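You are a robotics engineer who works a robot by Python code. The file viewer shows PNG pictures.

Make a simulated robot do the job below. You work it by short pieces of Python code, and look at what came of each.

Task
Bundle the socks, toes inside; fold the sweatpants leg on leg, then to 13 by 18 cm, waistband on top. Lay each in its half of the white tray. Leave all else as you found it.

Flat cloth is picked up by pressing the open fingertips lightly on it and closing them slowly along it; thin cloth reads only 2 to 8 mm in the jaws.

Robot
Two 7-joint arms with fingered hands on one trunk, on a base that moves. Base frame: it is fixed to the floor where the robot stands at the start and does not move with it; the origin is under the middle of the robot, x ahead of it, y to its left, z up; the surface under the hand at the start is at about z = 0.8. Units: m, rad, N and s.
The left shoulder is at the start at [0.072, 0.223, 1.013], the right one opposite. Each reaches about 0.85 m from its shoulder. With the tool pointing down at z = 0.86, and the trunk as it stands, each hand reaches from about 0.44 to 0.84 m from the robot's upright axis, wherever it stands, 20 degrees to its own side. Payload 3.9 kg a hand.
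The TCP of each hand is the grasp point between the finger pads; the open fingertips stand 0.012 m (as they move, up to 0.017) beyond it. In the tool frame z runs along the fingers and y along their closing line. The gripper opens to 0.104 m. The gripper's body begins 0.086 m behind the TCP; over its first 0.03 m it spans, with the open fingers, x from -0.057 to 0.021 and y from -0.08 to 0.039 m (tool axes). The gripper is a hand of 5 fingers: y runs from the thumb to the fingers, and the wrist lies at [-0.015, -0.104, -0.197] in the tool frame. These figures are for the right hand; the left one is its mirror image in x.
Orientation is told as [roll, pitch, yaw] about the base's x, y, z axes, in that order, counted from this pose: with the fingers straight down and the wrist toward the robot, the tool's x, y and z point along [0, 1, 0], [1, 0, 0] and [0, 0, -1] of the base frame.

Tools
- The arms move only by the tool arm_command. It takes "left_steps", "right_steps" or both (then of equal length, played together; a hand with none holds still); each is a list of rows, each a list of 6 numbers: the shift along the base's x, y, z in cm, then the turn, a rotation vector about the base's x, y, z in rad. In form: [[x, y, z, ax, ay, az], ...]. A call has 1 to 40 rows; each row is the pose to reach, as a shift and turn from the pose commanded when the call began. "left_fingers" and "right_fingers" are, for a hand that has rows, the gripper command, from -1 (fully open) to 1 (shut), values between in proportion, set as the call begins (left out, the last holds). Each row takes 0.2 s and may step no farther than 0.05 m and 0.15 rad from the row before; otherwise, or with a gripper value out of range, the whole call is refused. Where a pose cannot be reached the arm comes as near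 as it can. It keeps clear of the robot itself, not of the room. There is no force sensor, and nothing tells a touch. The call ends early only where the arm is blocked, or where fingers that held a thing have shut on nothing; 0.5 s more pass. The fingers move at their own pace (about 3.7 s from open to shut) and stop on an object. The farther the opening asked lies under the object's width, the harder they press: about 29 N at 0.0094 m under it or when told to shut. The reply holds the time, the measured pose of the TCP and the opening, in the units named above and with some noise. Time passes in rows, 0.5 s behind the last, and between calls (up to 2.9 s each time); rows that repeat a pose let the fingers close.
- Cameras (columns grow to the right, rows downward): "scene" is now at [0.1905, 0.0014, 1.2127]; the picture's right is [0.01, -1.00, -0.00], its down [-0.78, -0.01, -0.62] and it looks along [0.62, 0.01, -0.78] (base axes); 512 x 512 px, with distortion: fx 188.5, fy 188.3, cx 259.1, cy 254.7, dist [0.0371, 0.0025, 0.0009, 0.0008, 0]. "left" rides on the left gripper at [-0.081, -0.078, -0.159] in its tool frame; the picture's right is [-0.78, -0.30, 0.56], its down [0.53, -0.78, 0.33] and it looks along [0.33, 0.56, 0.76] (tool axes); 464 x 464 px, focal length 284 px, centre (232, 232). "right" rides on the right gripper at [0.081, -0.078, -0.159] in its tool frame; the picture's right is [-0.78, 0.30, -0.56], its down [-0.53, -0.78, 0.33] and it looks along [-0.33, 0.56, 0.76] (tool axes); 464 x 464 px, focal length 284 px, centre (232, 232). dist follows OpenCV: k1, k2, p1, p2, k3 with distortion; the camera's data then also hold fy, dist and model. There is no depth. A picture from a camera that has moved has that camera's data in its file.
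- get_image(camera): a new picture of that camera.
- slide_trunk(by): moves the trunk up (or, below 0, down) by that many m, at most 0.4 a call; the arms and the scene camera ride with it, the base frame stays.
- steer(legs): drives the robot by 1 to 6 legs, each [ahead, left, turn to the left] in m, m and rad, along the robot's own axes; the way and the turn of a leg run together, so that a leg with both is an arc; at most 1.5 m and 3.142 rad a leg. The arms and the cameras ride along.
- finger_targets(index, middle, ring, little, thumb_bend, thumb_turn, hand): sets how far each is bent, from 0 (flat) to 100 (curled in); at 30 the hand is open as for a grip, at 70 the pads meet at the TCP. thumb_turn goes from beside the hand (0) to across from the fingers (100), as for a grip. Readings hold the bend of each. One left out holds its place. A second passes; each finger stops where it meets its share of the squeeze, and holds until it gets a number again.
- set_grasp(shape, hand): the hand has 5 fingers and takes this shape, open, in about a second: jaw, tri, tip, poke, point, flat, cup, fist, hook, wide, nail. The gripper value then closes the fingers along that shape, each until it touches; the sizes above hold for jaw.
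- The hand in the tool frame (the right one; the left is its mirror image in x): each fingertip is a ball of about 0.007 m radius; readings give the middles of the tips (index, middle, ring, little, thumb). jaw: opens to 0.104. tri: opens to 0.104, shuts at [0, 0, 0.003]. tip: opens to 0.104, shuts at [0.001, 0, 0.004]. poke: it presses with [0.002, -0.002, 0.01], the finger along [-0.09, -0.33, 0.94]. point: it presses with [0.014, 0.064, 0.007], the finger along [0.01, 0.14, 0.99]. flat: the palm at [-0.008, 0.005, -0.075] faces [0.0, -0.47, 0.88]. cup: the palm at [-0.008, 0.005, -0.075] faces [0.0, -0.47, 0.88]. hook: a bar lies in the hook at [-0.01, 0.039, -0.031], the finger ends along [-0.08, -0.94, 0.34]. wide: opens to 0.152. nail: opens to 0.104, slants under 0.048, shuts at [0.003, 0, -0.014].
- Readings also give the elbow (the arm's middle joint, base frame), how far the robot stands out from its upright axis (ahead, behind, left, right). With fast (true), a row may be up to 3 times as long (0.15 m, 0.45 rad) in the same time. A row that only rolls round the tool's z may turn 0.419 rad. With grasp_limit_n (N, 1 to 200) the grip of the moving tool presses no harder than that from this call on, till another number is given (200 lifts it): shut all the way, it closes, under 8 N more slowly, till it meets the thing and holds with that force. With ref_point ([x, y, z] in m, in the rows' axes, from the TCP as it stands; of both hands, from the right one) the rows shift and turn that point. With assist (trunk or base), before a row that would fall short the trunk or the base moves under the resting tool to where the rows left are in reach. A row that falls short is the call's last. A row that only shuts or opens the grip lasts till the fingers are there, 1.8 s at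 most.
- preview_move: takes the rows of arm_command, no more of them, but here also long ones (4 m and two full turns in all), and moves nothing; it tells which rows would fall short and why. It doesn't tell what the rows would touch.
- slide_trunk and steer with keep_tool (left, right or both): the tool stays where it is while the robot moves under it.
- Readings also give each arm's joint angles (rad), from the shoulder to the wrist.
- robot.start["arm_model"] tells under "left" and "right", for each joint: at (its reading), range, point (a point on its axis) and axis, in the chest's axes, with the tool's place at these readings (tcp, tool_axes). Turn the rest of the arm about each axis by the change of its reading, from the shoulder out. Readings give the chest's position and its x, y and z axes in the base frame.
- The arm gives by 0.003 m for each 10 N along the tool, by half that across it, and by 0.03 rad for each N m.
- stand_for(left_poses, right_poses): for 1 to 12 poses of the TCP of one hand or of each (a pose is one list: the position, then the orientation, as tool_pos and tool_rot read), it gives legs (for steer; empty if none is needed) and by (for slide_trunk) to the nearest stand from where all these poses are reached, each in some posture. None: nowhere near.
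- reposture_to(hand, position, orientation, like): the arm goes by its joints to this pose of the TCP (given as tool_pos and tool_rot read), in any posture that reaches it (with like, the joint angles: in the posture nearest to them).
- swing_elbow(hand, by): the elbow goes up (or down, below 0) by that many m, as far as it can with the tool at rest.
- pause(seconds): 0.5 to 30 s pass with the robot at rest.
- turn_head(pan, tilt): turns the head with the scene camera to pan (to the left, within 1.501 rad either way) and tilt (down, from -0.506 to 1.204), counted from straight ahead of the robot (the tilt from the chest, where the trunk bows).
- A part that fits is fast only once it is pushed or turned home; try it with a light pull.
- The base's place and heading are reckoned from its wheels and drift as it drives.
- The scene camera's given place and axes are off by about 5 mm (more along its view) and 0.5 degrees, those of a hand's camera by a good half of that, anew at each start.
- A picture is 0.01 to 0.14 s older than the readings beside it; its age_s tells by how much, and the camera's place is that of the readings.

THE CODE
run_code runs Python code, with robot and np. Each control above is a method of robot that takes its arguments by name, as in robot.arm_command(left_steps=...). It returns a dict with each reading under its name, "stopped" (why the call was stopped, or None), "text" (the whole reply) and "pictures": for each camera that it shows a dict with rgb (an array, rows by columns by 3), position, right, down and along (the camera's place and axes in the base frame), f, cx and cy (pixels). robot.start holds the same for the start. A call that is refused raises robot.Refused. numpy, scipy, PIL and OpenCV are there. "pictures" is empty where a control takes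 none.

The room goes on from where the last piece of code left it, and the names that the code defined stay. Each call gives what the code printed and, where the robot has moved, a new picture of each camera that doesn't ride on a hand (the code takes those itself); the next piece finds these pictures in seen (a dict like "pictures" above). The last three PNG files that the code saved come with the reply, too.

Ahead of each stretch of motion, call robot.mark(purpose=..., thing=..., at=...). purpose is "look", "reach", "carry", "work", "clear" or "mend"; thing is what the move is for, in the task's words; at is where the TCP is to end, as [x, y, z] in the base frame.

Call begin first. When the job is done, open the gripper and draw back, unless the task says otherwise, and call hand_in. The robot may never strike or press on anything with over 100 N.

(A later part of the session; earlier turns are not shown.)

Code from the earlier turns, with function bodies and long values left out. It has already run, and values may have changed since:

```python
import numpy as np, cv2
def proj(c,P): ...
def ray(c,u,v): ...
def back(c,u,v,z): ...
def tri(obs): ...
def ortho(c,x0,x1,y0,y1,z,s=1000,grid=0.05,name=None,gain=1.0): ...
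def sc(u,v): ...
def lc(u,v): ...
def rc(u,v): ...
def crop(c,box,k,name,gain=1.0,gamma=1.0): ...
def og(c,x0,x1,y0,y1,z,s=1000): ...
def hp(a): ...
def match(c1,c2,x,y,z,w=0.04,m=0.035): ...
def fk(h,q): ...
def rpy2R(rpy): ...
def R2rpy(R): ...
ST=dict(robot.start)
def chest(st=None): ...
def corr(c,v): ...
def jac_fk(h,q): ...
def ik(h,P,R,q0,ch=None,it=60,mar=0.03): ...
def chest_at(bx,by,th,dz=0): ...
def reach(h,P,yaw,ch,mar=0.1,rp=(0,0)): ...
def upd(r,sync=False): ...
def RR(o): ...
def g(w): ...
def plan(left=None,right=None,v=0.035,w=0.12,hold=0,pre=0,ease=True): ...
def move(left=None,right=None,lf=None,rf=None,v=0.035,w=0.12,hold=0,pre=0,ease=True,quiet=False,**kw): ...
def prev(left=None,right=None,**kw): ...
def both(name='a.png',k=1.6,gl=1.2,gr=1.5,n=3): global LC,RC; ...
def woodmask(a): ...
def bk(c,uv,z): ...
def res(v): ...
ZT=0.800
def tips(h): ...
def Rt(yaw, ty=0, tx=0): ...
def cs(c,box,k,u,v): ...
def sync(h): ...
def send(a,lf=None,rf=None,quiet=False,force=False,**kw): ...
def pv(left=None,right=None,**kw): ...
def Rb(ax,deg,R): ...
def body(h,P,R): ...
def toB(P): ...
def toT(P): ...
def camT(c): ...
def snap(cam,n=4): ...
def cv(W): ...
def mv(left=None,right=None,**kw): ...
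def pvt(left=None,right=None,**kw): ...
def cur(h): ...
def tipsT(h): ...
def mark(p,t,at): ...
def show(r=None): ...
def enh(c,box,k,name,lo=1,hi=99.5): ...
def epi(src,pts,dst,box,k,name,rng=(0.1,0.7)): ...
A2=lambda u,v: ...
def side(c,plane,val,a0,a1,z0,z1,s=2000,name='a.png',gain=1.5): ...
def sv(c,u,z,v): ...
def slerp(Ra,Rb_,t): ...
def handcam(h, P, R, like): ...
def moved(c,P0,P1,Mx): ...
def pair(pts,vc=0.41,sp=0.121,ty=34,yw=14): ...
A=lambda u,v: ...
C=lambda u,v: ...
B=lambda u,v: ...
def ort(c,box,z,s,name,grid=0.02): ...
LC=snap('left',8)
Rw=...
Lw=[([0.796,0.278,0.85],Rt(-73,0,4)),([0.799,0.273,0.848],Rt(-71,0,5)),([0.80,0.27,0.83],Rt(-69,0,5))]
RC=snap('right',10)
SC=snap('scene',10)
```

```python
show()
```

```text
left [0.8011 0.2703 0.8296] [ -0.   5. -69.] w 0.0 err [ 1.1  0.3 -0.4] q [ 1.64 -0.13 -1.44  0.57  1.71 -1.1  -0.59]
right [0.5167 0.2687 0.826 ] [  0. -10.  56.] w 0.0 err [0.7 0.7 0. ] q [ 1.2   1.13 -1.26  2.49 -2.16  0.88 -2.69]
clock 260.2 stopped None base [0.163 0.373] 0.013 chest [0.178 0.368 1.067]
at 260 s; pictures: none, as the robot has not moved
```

```python
both('a.png')
SC=snap('scene',6)
crop(SC,(120,130,420,430),3.2,'b.png',1.2,0.9)
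ort(SC,(0.40,1.0,0.0,0.6),0.803,1500,'c.png',grid=0.05)
```

```text
at 260 s; pictures: a.png, b.png, c.png
```

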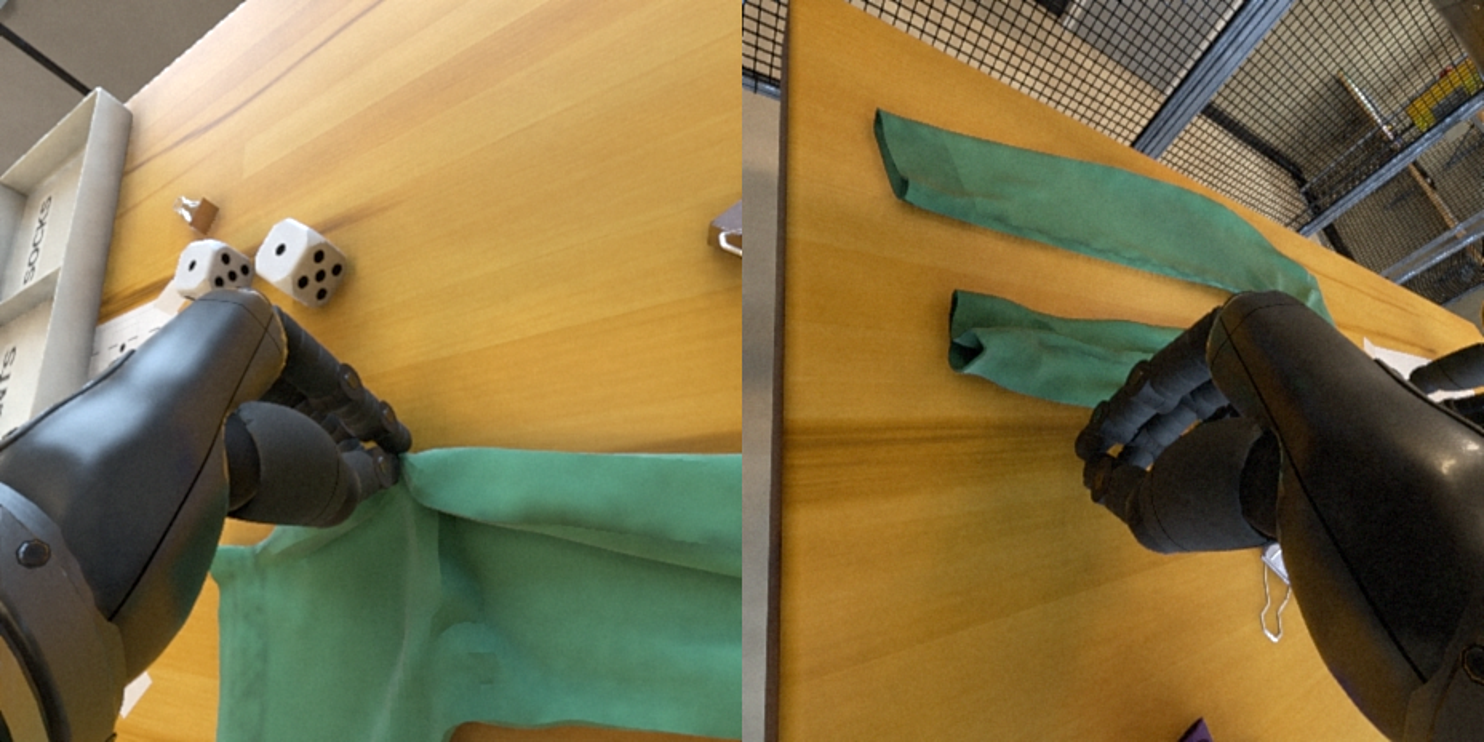

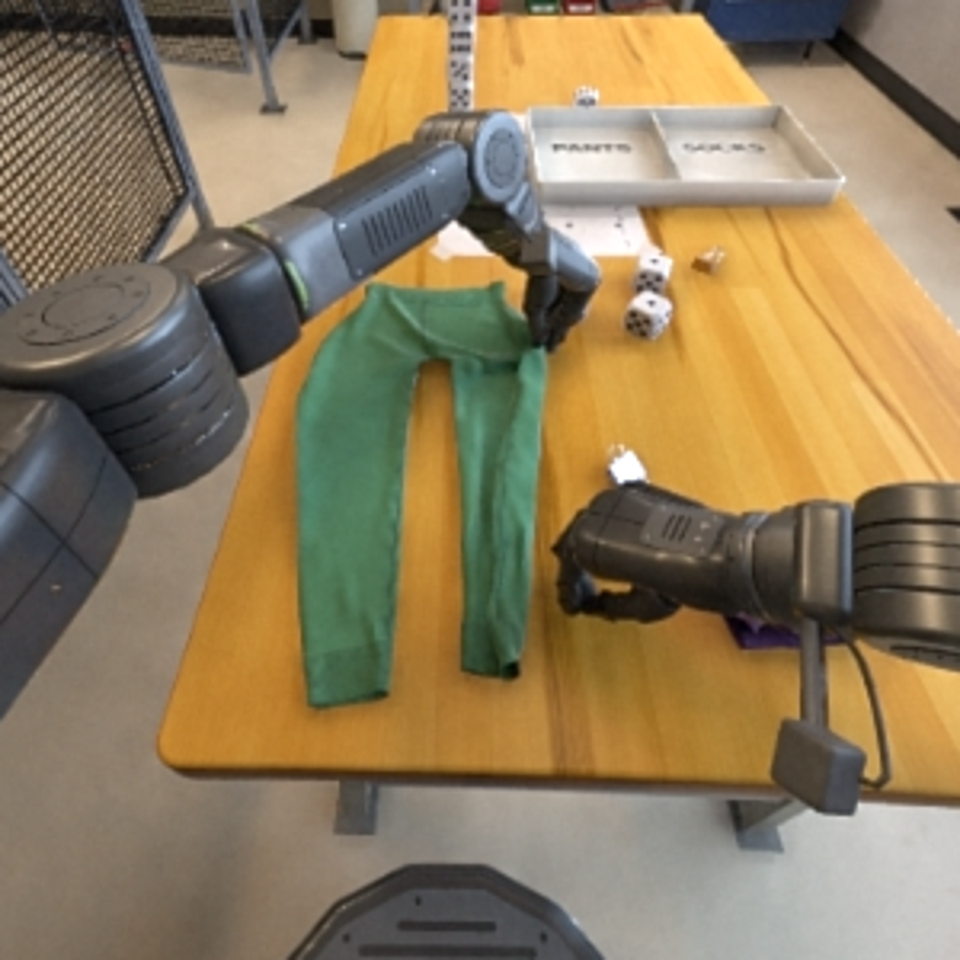

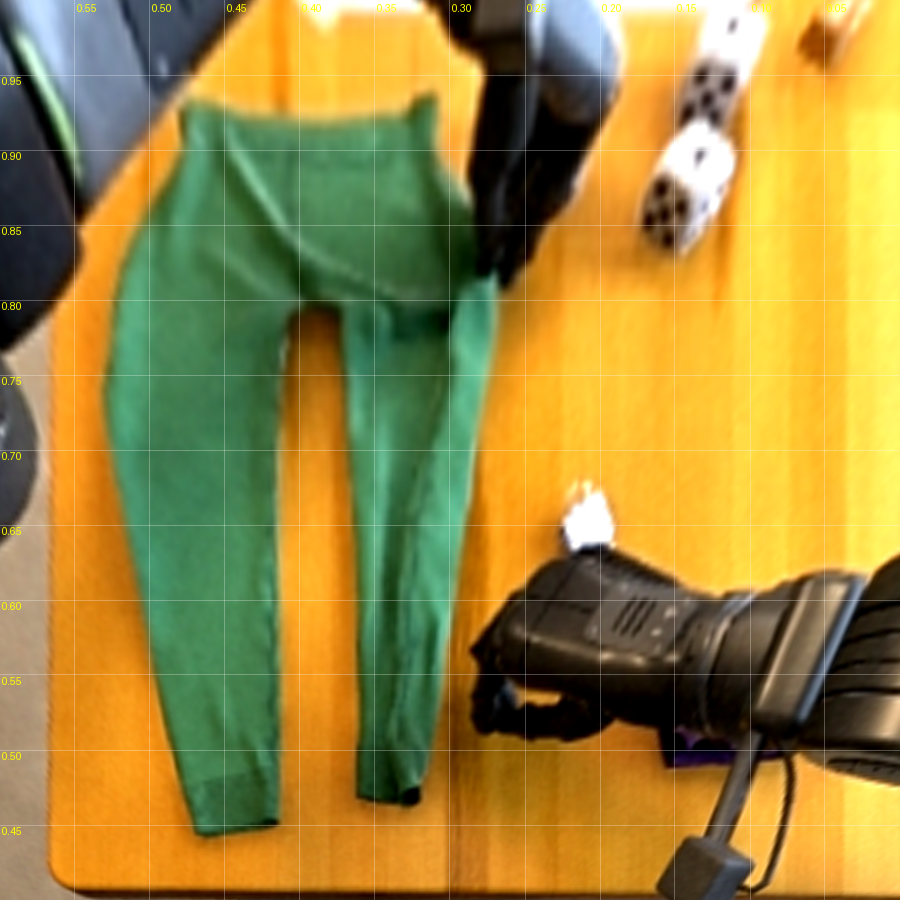

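```python
RC=snap('right',8); SC=snap('scene',10)
enh(RC,(115,165,235,265),9,'a.png')
enh(SC,(250,280,305,350),14,'b.png')
ort(RC,(0.42,0.66,0.26,0.50),0.805,4000,'c.png',grid=0.02)
print(RC['position'],SC['position'])
```

```text
[0.39303794 0.22720595 0.96650676] [0.31546574 0.36921501 1.26303294]
at 260 s; pictures: a.png, b.png, c.png
```

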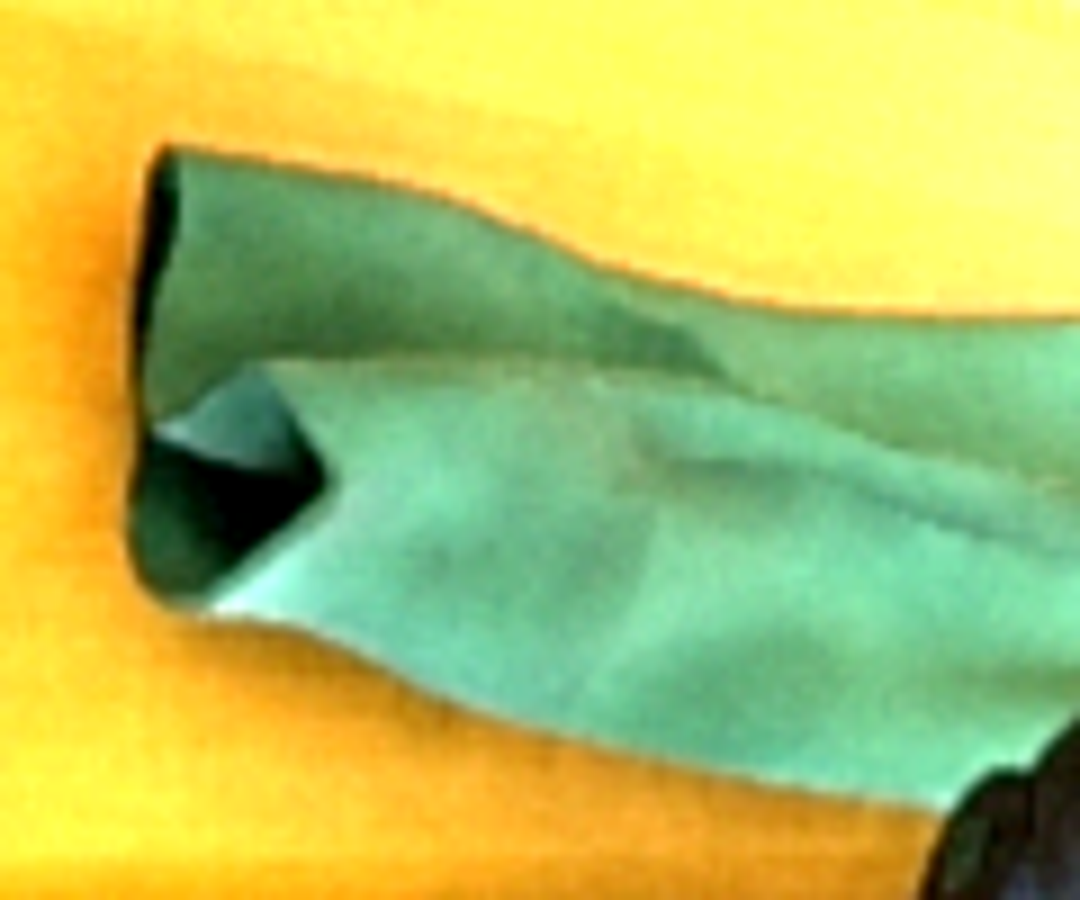

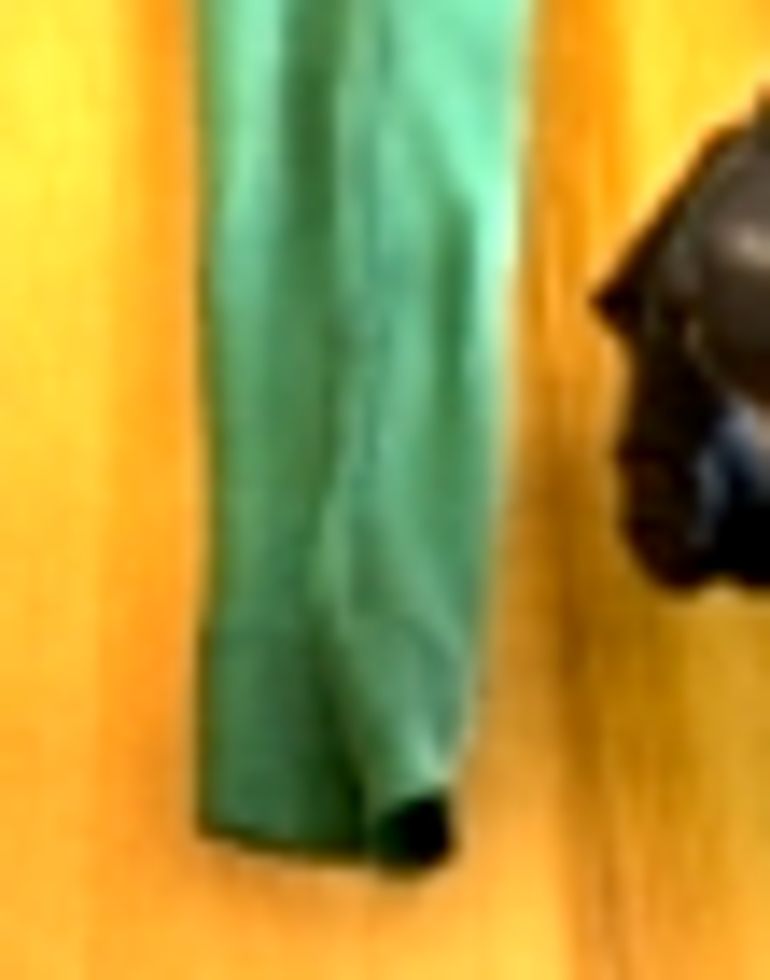

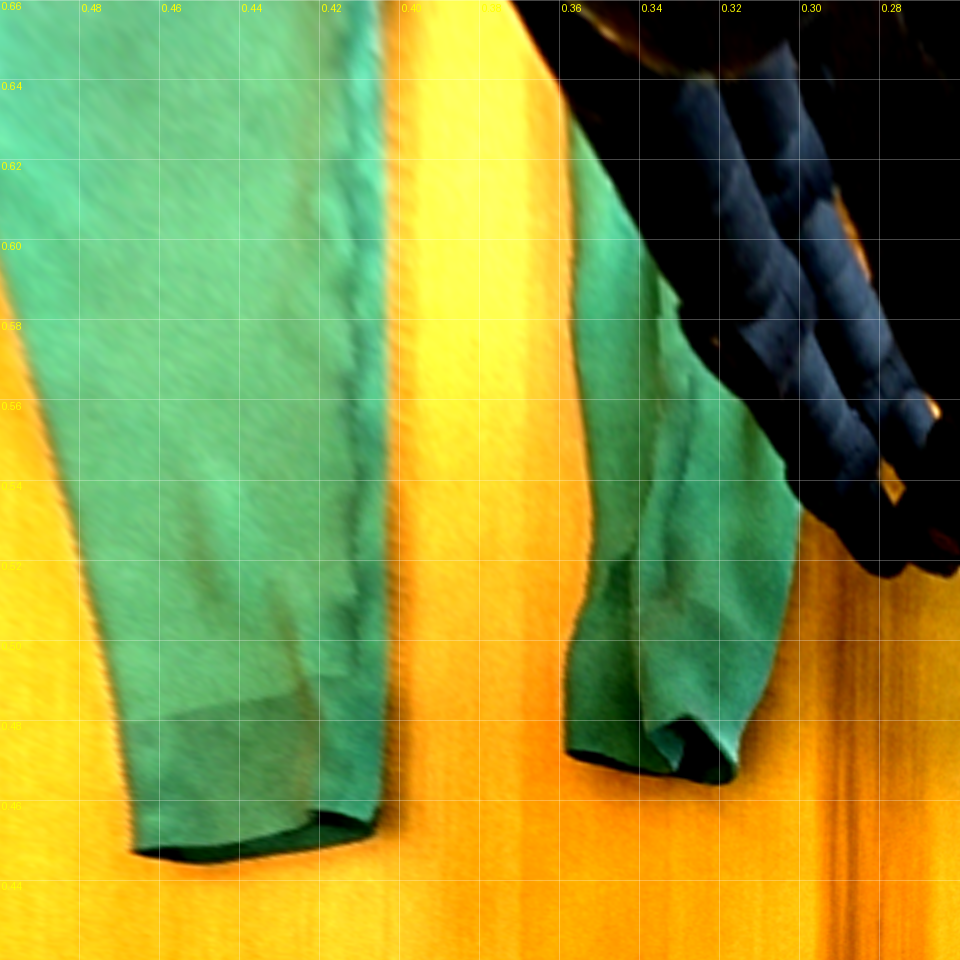

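```python
b1=(115,165);b2=(250,280)
for a,b in [((260,365),(372,812)),((335,480),(440,792)),((170,148),(203,822)),((205,612),(455,850)),((620,375),(320,610))]:
    print(tri([cs(RC,b1,9,*a),cs(SC,b2,14,*b)]))
print(tipsT('right'),tipsT('left'))
```

```text
(array([0.47099606, 0.33339685, 0.81191551]), [array([-2.8, -0.3]), array([ 0.1, -0.9])])
(array([0.47365094, 0.32217419, 0.81456556]), [array([-3.2, -0.4]), array([ 0.2, -1. ])])
(array([0.47222997, 0.36109805, 0.80143339]), [array([-2.2, -0.2]), array([ 0.1, -0.7])])
(array([0.46949955, 0.31886438, 0.79922293]), [array([-2.8, -0.2]), array([ 0.1, -0.8])])
(array([0.50636286, 0.34014016, 0.80716104]), [array([-2.6, -0.5]), array([ 0.3, -0.8])])
[[0.515 0.278 0.822]
 [0.527 0.265 0.823]
 [0.542 0.257 0.825]
 [0.554 0.248 0.839]
 [0.515 0.266 0.825]] [[0.794 0.266 0.825]
 [0.814 0.274 0.825]
 [0.827 0.28  0.829]
 [0.841 0.283 0.841]
 [0.802 0.276 0.827]]
at 260 s; pictures: none, as the robot has not moved
```

```python
import copy
def pvfrom(start,left=None,right=None,**kw):
    return pvt(left,right,**kw)
PL,RL=cur('left')
Rp=Rt(62,-10,-5)
pre_r=[((0.497,0.300,0.84),Rt(60,-10,-3)),((0.482,0.326,0.8135),Rp)]
pre_l=[(PL,RL),(PL,RL)]
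for yawR,txE in [(62,30),(55,30),(55,20),(70,30),(45,25)]:
    L=pre_l+[((0.80,0.30,0.89),Rt(-72,0,-5)),((0.80,0.39,0.925),Rt(-80,0,-20)),((0.80,0.47,0.89),Rt(-87,0,-33)),((0.80,0.53,0.83),Rt(-90,0,-42))]
    R=pre_r+[((0.478,0.335,0.86),Rt(yawR,-10,0)),((0.470,0.39,0.885),Rt(yawR,-10,txE*0.4)),((0.464,0.44,0.86),Rt(yawR,-10,txE*0.75)),((0.462,0.468,0.822),Rt(yawR,-10,txE))]
    print(yawR,txE,end=' '); pvt(L,R)
print(ST['left_elbow'] if 'left_elbow' in ST else ST.keys())
```

```text
62 30 14 rows: left hand would fall short: row 14 (row 14: the arm is stretched; short by 0.01 m and 0.017 rad; the last pose is in reach with the trunk moved by -0.1 m; with assist the robot looks for a place from which the rows are in reach)
55 30 14 rows: left hand would fall short: row 14 (row 14: the arm is stretched; short by 0.01 m and 0.017 rad; the last pose is in reach with the trunk moved by -0.1 m; with assist the robot looks for a place from which the rows are in reach)
55 20 14 rows: left hand would fall short: row 14 (row 14: the arm is stretched; short by 0.01 m and 0.017 rad; the last pose is in reach with the trunk moved by -0.1 m; with assist the robot looks for a place from which the rows are in reach)
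70 30 14 rows: left hand would fall short: row 14 (row 14: the arm is stretched; short by 0.01 m and 0.017 rad; the last pose is in reach with the trunk moved by -0.1 m; with assist the robot looks for a place from which the rows are in reach)
45 25 17 rows: left hand would fall short: row 17 (row 17: the arm is stretched; short by 0.012 m and 0.017 rad; the last pose is in reach with the trunk moved by -0.1 m; with assist the robot looks for a place from which the rows are in reach)
[0.664, 0.362, 1.038]
at 260 s; pictures: scene
```

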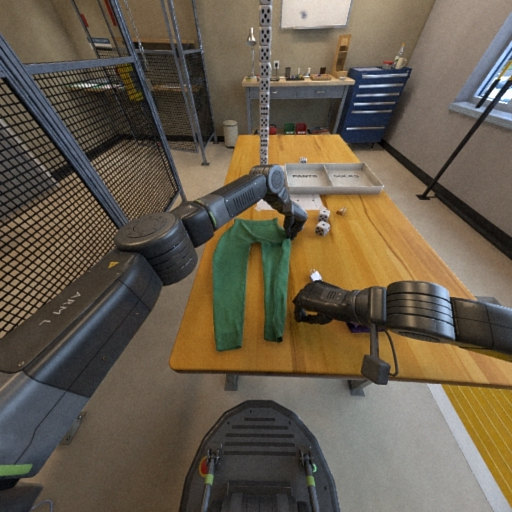

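```python
for yawL,txL in [(-75,-42),(-70,-42),(-80,-35),(-65,-45)]:
  for yawR,txE in [(62,30),(62,15)]:
    L=pre_l+[((0.80,0.30,0.89),Rt(-70,0,-5)),((0.80,0.39,0.925),Rt(yawL,0,-20)),((0.80,0.47,0.89),Rt(yawL,0,-33)),((0.80,0.535,0.825),Rt(yawL,0,txL))]
    R=pre_r+[((0.478,0.335,0.86),Rt(yawR,-10,0)),((0.470,0.39,0.885),Rt(yawR,-10,txE*0.4)),((0.464,0.44,0.86),Rt(yawR,-10,txE*0.75)),((0.462,0.468,0.822),Rt(yawR,-10,txE))]
    print(yawL,txL,yawR,txE,end=' '); pvt(L,R)
print(body('left',(0.80,0.535,0.825),Rt(-75,0,-42)))
print(body('right',(0.462,0.468,0.822),Rt(62,-10,30)))
```

```text
-75 -42 62 30 14 rows: right hand would fall short: row 2, 3, 4, 5, 6 (row 2: joint 4 at its end (1 is at the shoulder); short by 0.022 m and 0.122 rad; the last pose is in reach with the trunk moved by 0.05 m; with assist the robot looks for a place from which the rows are in reach)
-75 -42 62 15 14 rows: right hand would fall short: row 2, 3, 4, 5, 6, 7 (row 2: joint 4 at its end (1 is at the shoulder); short by 0.022 m and 0.122 rad; another posture of the arm reaches the last pose; with assist the robot looks for a place from which the rows are in reach)
-70 -42 62 30 14 rows: right hand would fall short: row 2, 3, 4, 5, 6 (row 2: joint 4 at its end (1 is at the shoulder); short by 0.022 m and 0.122 rad; the last pose is in reach with the trunk moved by 0.05 m; with assist the robot looks for a place from which the rows are in reach)
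-70 -42 62 15 14 rows: right hand would fall short: row 2, 3, 4, 5, 6, 7 (row 2: joint 4 at its end (1 is at the shoulder); short by 0.022 m and 0.122 rad; another posture of the arm reaches the last pose; with assist the robot looks for a place from which the rows are in reach)
-80 -35 62 30 14 rows: right hand would fall short: row 2, 3, 4, 5, 6 (row 2: joint 4 at its end (1 is at the shoulder); short by 0.022 m and 0.122 rad; the last pose is in reach with the trunk moved by 0.05 m; with assist the robot looks for a place from which the rows are in reach)
-80 -35 62 15 14 rows: right hand would fall short: row 2, 3, 4, 5, 6, 7 (row 2: joint 4 at its end (1 is at the shoulder); short by 0.022 m and 0.122 rad; another posture of the arm reaches the last pose; with assist the robot looks for a place from which the rows are in reach)
-65 -45 62 30 14 rows: right hand would fall short: row 2, 3, 4, 5, 6 (row 2: joint 4 at its end (1 is at the shoulder); short by 0.022 m and 0.122 rad; the last pose is in reach with the trunk moved by 0.05 m; with assist the robot looks for a place from which the rows are in reach)
-65 -45 62 15 14 rows: right hand would fall short: row 2, 3, 4, 5, 6, 7 (row 2: joint 4 at its end (1 is at the shoulder); short by 0.022 m and 0.122 rad; another posture of the arm reaches the last pose; with assist the robot looks for a place from which the rows are in reach)
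{'wrist': [0.76, 0.741, 0.902], 'cam': [0.679, 0.673, 0.891], 'knI': [0.773, 0.542, 0.907], 'knL': [0.852, 0.567, 0.904], 'pipI': [0.786, 0.517, 0.884], 'pipL': [0.852, 0.542, 0.885], 'thb': [0.763, 0.633, 0.839], 'ring': [0.828, 0.539, 0.828], 'little': [0.84, 0.55, 0.837]}
{'wrist': [0.445, 0.487, 1.044], 'cam': [0.37, 0.53, 0.982], 'knI': [0.47, 0.548, 0.855], 'knL': [0.539, 0.506, 0.872], 'pipI': [0.474, 0.53, 0.824], 'pipL': [0.533, 0.497, 0.843], 'thb': [0.429, 0.464, 0.922], 'ring': [0.489, 0.459, 0.824], 'little': [0.503, 0.458, 0.837]}
at 260 s; pictures: scene
```

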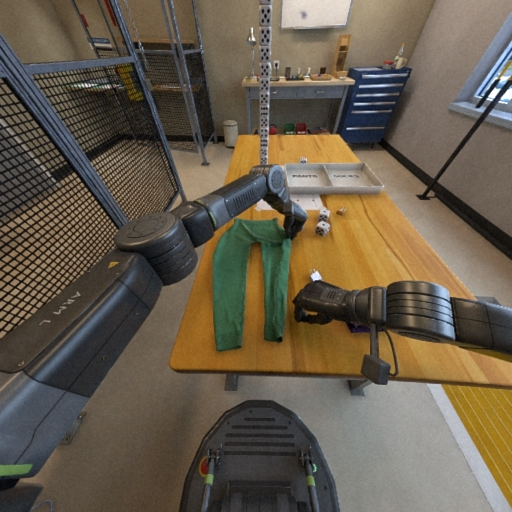

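```python
def flip(yawR,ty,txE,tx0=-5,yawL=-75,txL=-42):
    pre_r=[((0.497,0.300,0.838),Rt((56+yawR)/2,ty/2-3,tx0/2)),((0.482,0.326,0.8135),Rt(yawR,ty,tx0))]
    L=pre_l+[((0.80,0.30,0.89),Rt(-70,0,-5)),((0.80,0.39,0.925),Rt(yawL,0,-20)),((0.80,0.47,0.89),Rt(yawL,0,-33)),((0.80,0.535,0.825),Rt(yawL,0,txL))]
    R=pre_r+[((0.478,0.335,0.86),Rt(yawR,ty,txE*0.2)),((0.470,0.39,0.885),Rt(yawR,ty,txE*0.5)),((0.464,0.44,0.86),Rt(yawR,ty,txE*0.8)),((0.462,0.468,0.822),Rt(yawR,ty,txE))]
    return L,R
for yawR in (55,65,75):
  for ty in (0,5):
    for tx0 in (-5,0):
        print(yawR,ty,tx0,end=' '); pvt(*flip(yawR,ty,28,tx0))
```

```text
55 0 -5 14 rows: right hand would fall short: row 2, 3 (row 2: joint 4 at its end (1 is at the shoulder); short by 0.02 m and 0.035 rad; the last pose is in reach with the trunk moved by 0.05 m; with assist the robot looks for a place from which the rows are in reach)
55 0 0 14 rows: every row is in reach
55 5 -5 14 rows: every row is in reach
55 5 0 14 rows: every row is in reach
65 0 -5 14 rows: every row is in reach
65 0 0 14 rows: every row is in reach
65 5 -5 14 rows: every row is in reach
65 5 0 14 rows: every row is in reach
75 0 -5 15 rows: every row is in reach
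75 0 0 15 rows: every row is in reach
75 5 -5 15 rows: every row is in reach
75 5 0 15 rows: every row is in reach
at 260 s; pictures: scene
```

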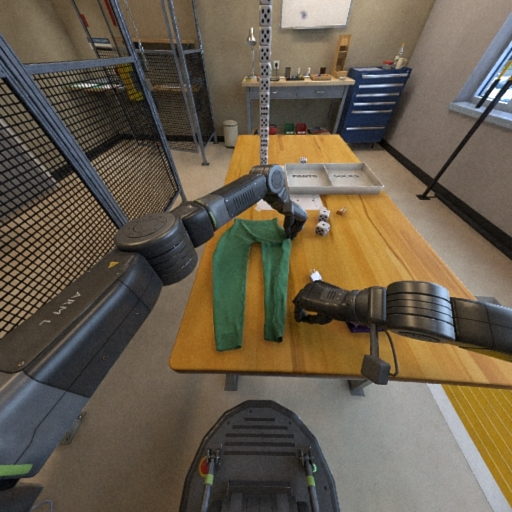

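```python
Rp=Rt(75,0,-5)
mark('reach','sweatpants right cuff',(0.483,0.326,0.8135))
mv(right=[((0.503,0.292,0.842),Rt(63,-5,-2),0.016),((0.485,0.324,0.838),Rp,0.016),((0.483,0.326,0.819),Rp,0.012)],rf=0.034)
print(tipsT('right'))
RC=snap('right',4); SC=snap('scene',4)
crop(RC,(130,200,330,360),5,'a.png',1.8,0.8)
crop(SC,(230,260,330,360),9,'b.png',1.4,0.8)
```

```text
left [0.801  0.2702 0.8297] [ -0.   5. -69.] w 0.0 err [ 1.   0.2 -0.3] q [ 1.64 -0.12 -1.44  0.58  1.71 -1.1  -0.59]
right [0.4837 0.3263 0.8182] [ 0. -5. 75.] w 0.0324 err [ 0.7  0.3 -0.8] q [ 1.29  0.88 -1.34  2.42 -1.98  0.99 -2.92]
clock 262.2 stopped None base [0.163 0.373] 0.013 chest [0.178 0.368 1.067]
[[0.484 0.352 0.816]
 [0.501 0.348 0.817]
 [0.517 0.343 0.82 ]
 [0.532 0.34  0.832]
 [0.477 0.302 0.813]]
at 263 s; pictures: scene, a.png, b.png
```

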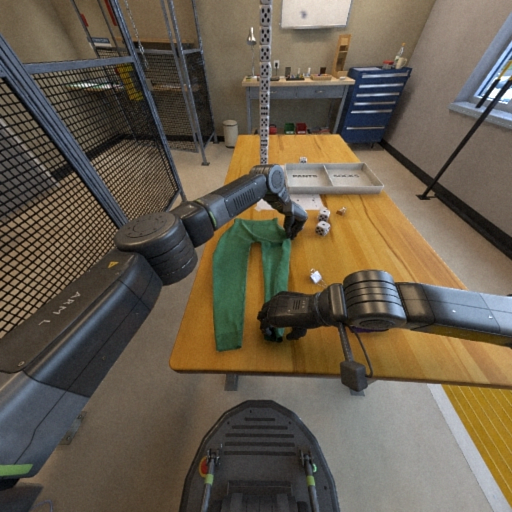

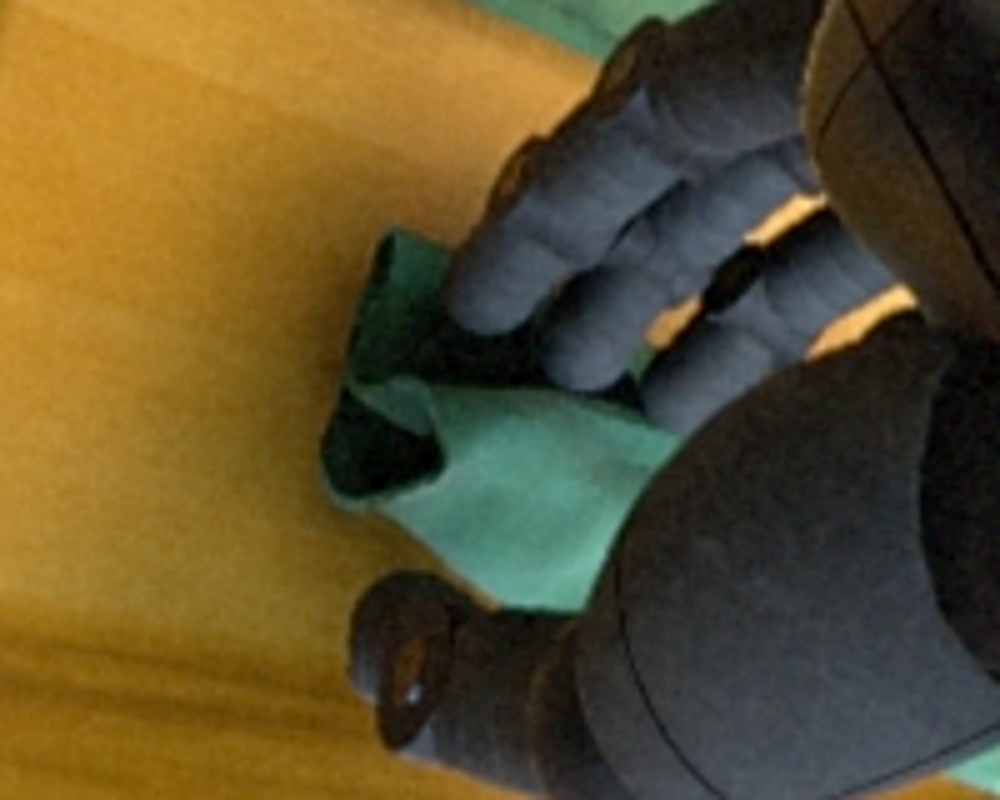

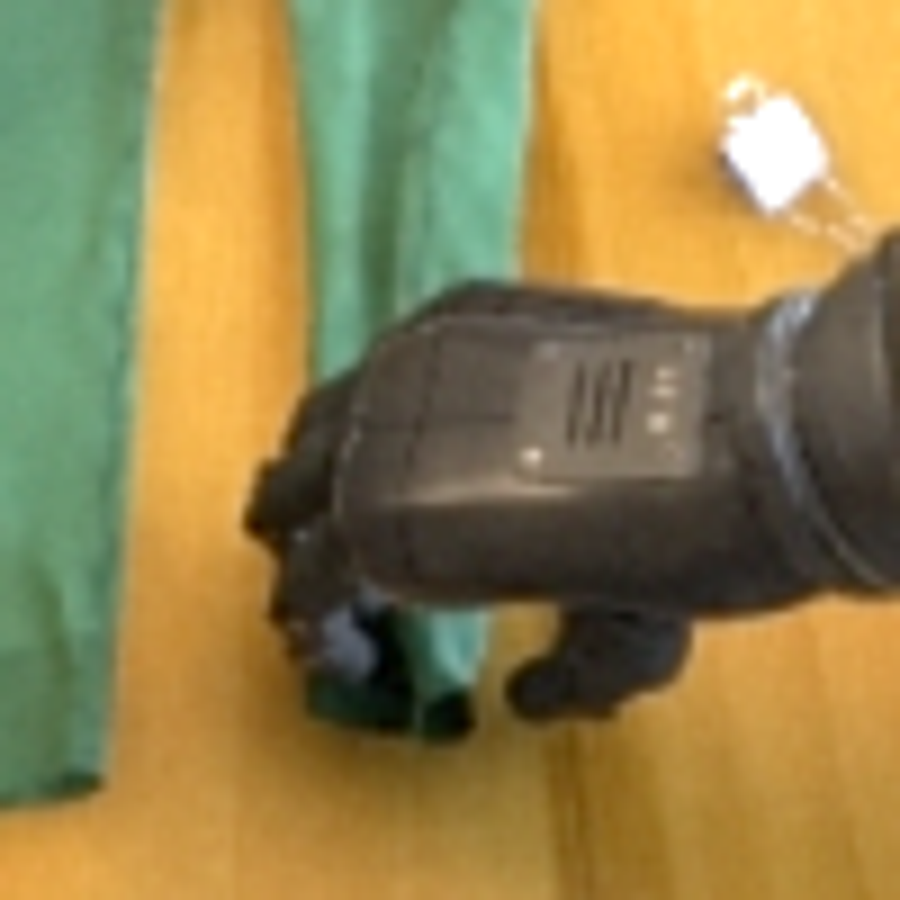

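```python
Pp=np.array((0.486,0.327,0.8138))
mv(right=[(Pp,Rp,0.003),(Pp+(0,0.003,-0.0005),Rp,0.0007)],rf=0.0,ease=False)
mark('work','sweatpants right leg, fold onto left leg',(0.462,0.468,0.822))
mv(left=[((0.80,0.280,0.855),Rt(-69,0,0))],right=[((0.480,0.328,0.845),Rt(75,0,0))],v=0.015)
both('a.png'); SC=snap('scene',4)
crop(SC,(190,190,330,360),6,'b.png',1.3,0.8)
```

```text
left [0.8009 0.2701 0.8295] [ -0.   5. -69.] w 0.0 err [ 0.9  0.1 -0.5] q [ 1.64 -0.13 -1.44  0.57  1.71 -1.1  -0.59]
right [0.4869 0.33   0.814 ] [ 0. -5. 75.] w 0.0 err [ 0.9 -0.   0.7] q [ 1.28  0.86 -1.34  2.4  -2.    0.99 -2.92]
clock 264.7 stopped None base [0.163 0.373] 0.013 chest [0.178 0.368 1.067]
left [0.8009 0.2802 0.8547] [ -0.   0. -69.] w 0.0 err [ 0.9  0.2 -0.3] q [ 1.65  0.   -1.4   0.77  1.71 -1.06 -0.53]
right [0.4808 0.329  0.8445] [ 0. -0. 75.] w 0.0 err [ 0.8  1.  -0.5] q [ 1.4   0.8  -1.3   2.42 -1.88  1.13 -2.84]
clock 266.5 stopped None base [0.163 0.373] 0.013 chest [0.178 0.368 1.067]
at 267 s; pictures: scene, a.png, b.png
```

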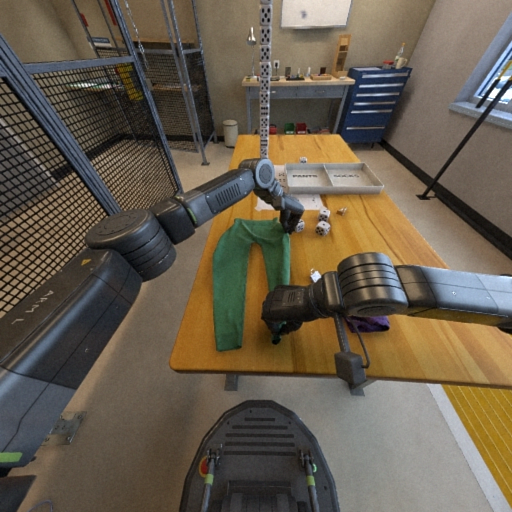

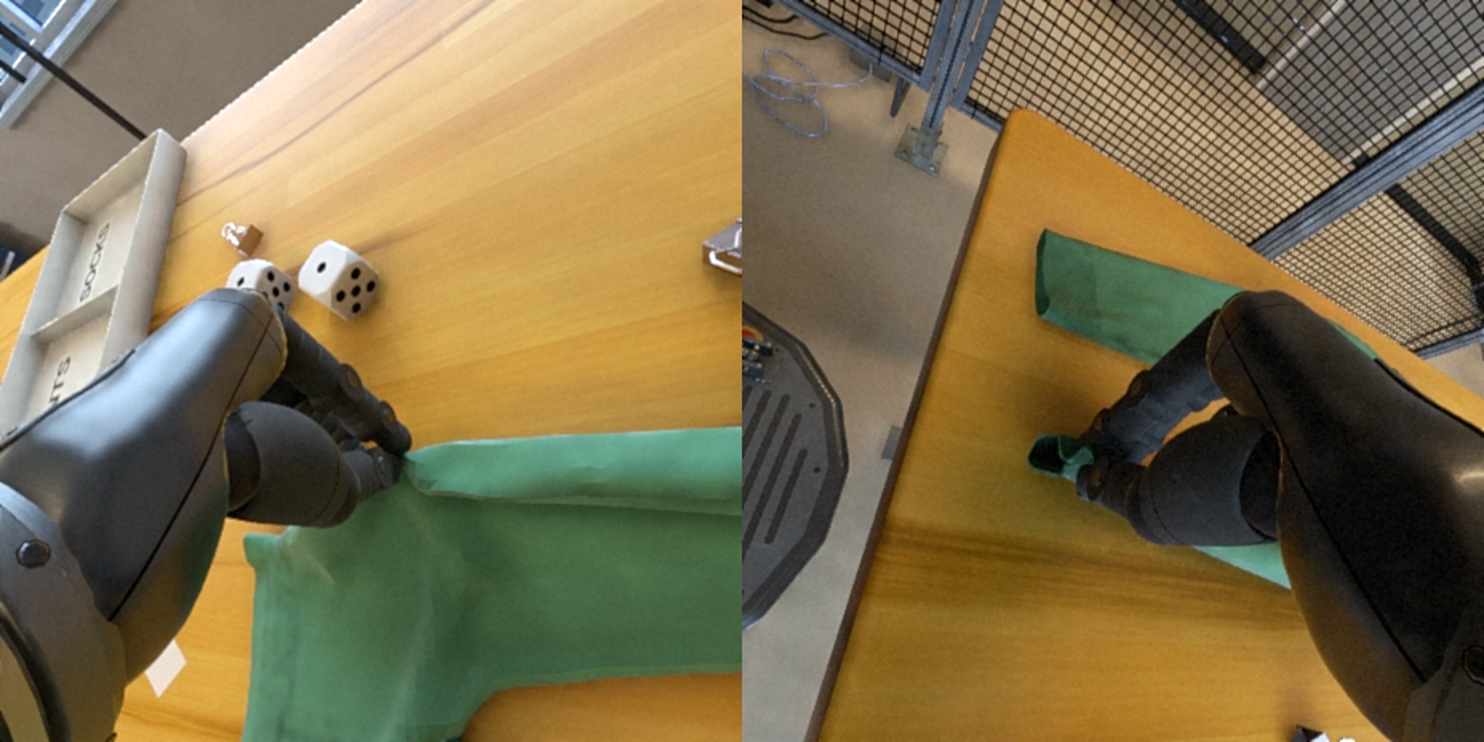

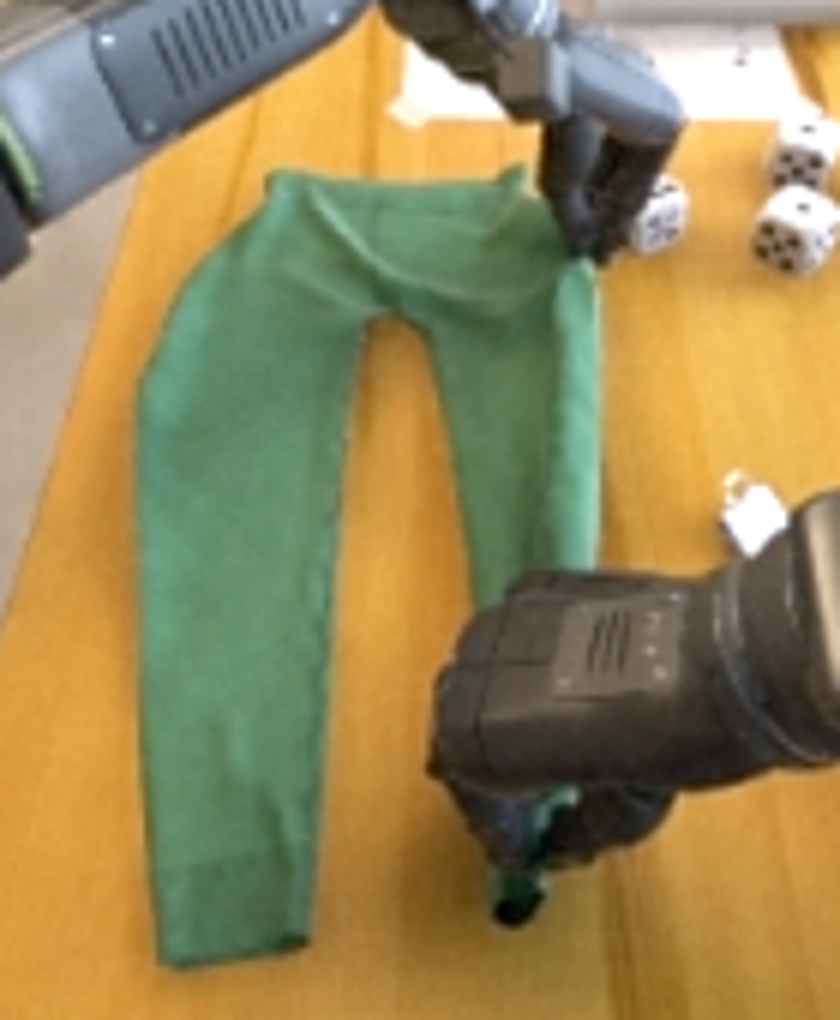

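```python
L=[((0.796,0.33,0.903),Rt(-71,0,-10)),((0.792,0.40,0.922),Rt(-74,0,-20))]
R=[((0.474,0.36,0.872),Rt(75,0,7)),((0.468,0.412,0.868),Rt(75,0,14))]
mv(L,R,v=0.025)
both('a.png'); SC=snap('scene',4)
crop(SC,(190,190,330,360),6,'b.png',1.3,0.8)
```

```text
left [0.7934 0.3997 0.9214] [  0. -20. -74.] w 0.0 err [ 1.4 -0.3 -0.6] q [ 1.54  0.46 -1.18  1.17  1.94 -1.   -0.78]
right [0.4692 0.4124 0.8672] [ 0. 14. 75.] w 0.0 err [ 1.2  0.4 -0.8] q [ 1.6   0.32 -1.37  2.18 -1.79  1.42 -2.59]
clock 269.2 stopped None base [0.163 0.373] 0.013 chest [0.178 0.37  1.067]
at 269 s; pictures: scene, a.png, b.png
```

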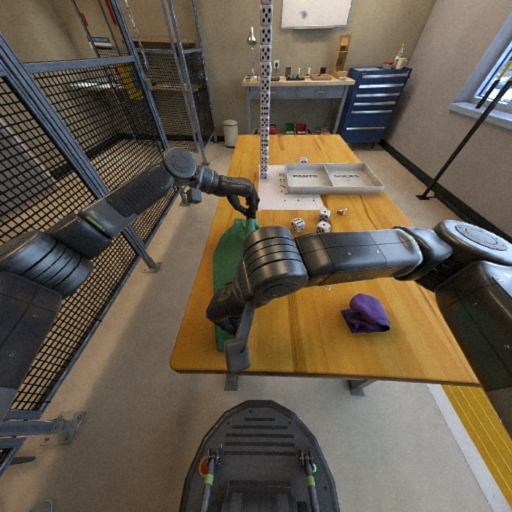

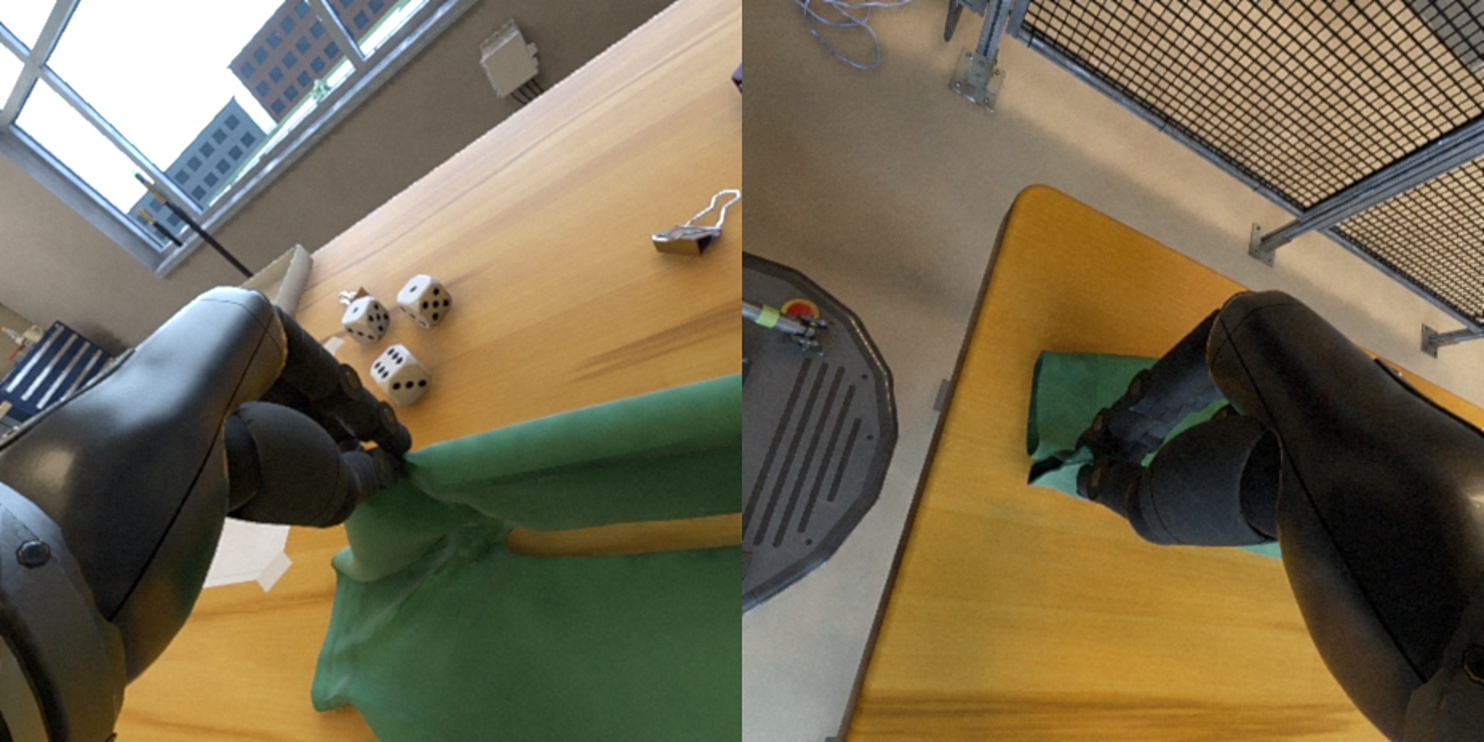

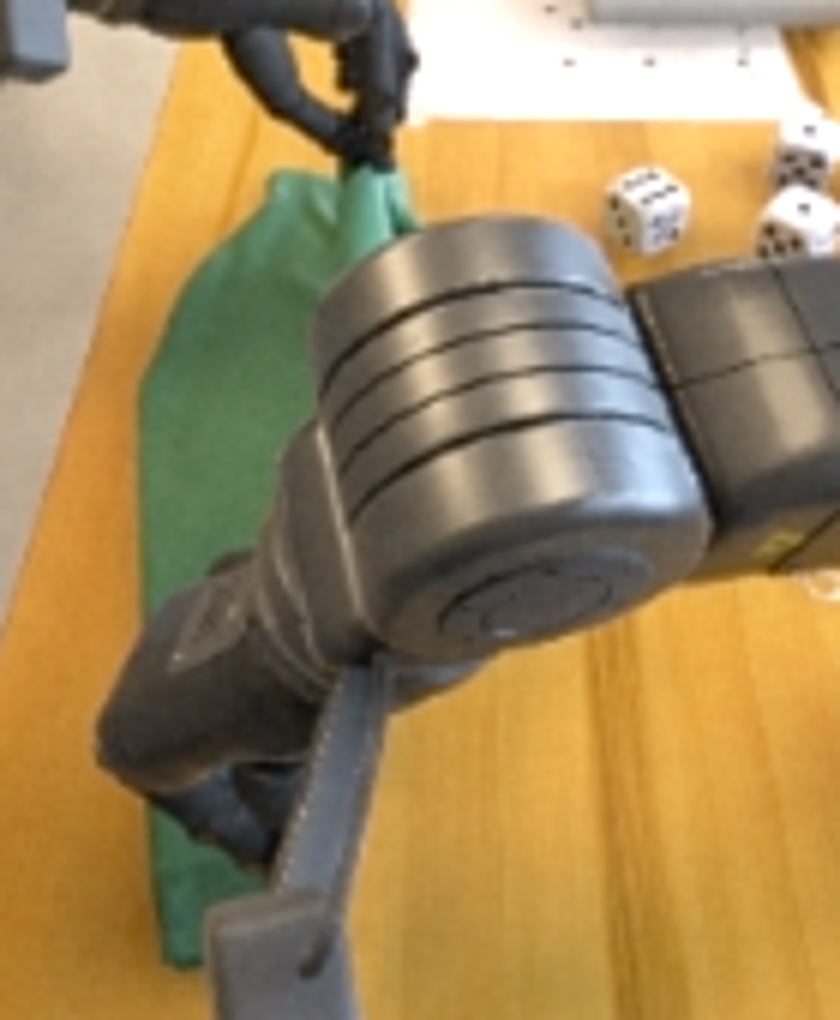

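```python
L=[((0.790,0.465,0.900),Rt(-75,0,-30)),((0.788,0.517,0.853),Rt(-75,0,-40))]
R=[((0.467,0.425,0.853),Rt(75,0,21)),((0.466,0.455,0.842),Rt(75,0,27))]
mv(L,R,v=0.022)
both('a.png'); SC=snap('scene',4)
crop(SC,(170,190,310,360),6,'b.png',1.3,0.8)
enh(LC,(150,230,464,464),4,'c.png')
```

```text
left [0.7885 0.5174 0.8523] [ -0. -40. -75.] w 0.0 err [ 0.5  0.4 -0.7] q [ 1.16  0.64 -0.86  1.07  2.3  -1.1  -1.37]
right [0.4668 0.4559 0.8418] [-0. 27. 75.] w 0.0 err [ 0.8  0.9 -0.2] q [ 1.63  0.05 -1.48  1.91 -1.72  1.53 -2.6 ]
clock 271.4 stopped None base [0.163 0.373] 0.013 chest [0.178 0.371 1.067]
at 271 s; pictures: scene, a.png, b.png, c.png
```

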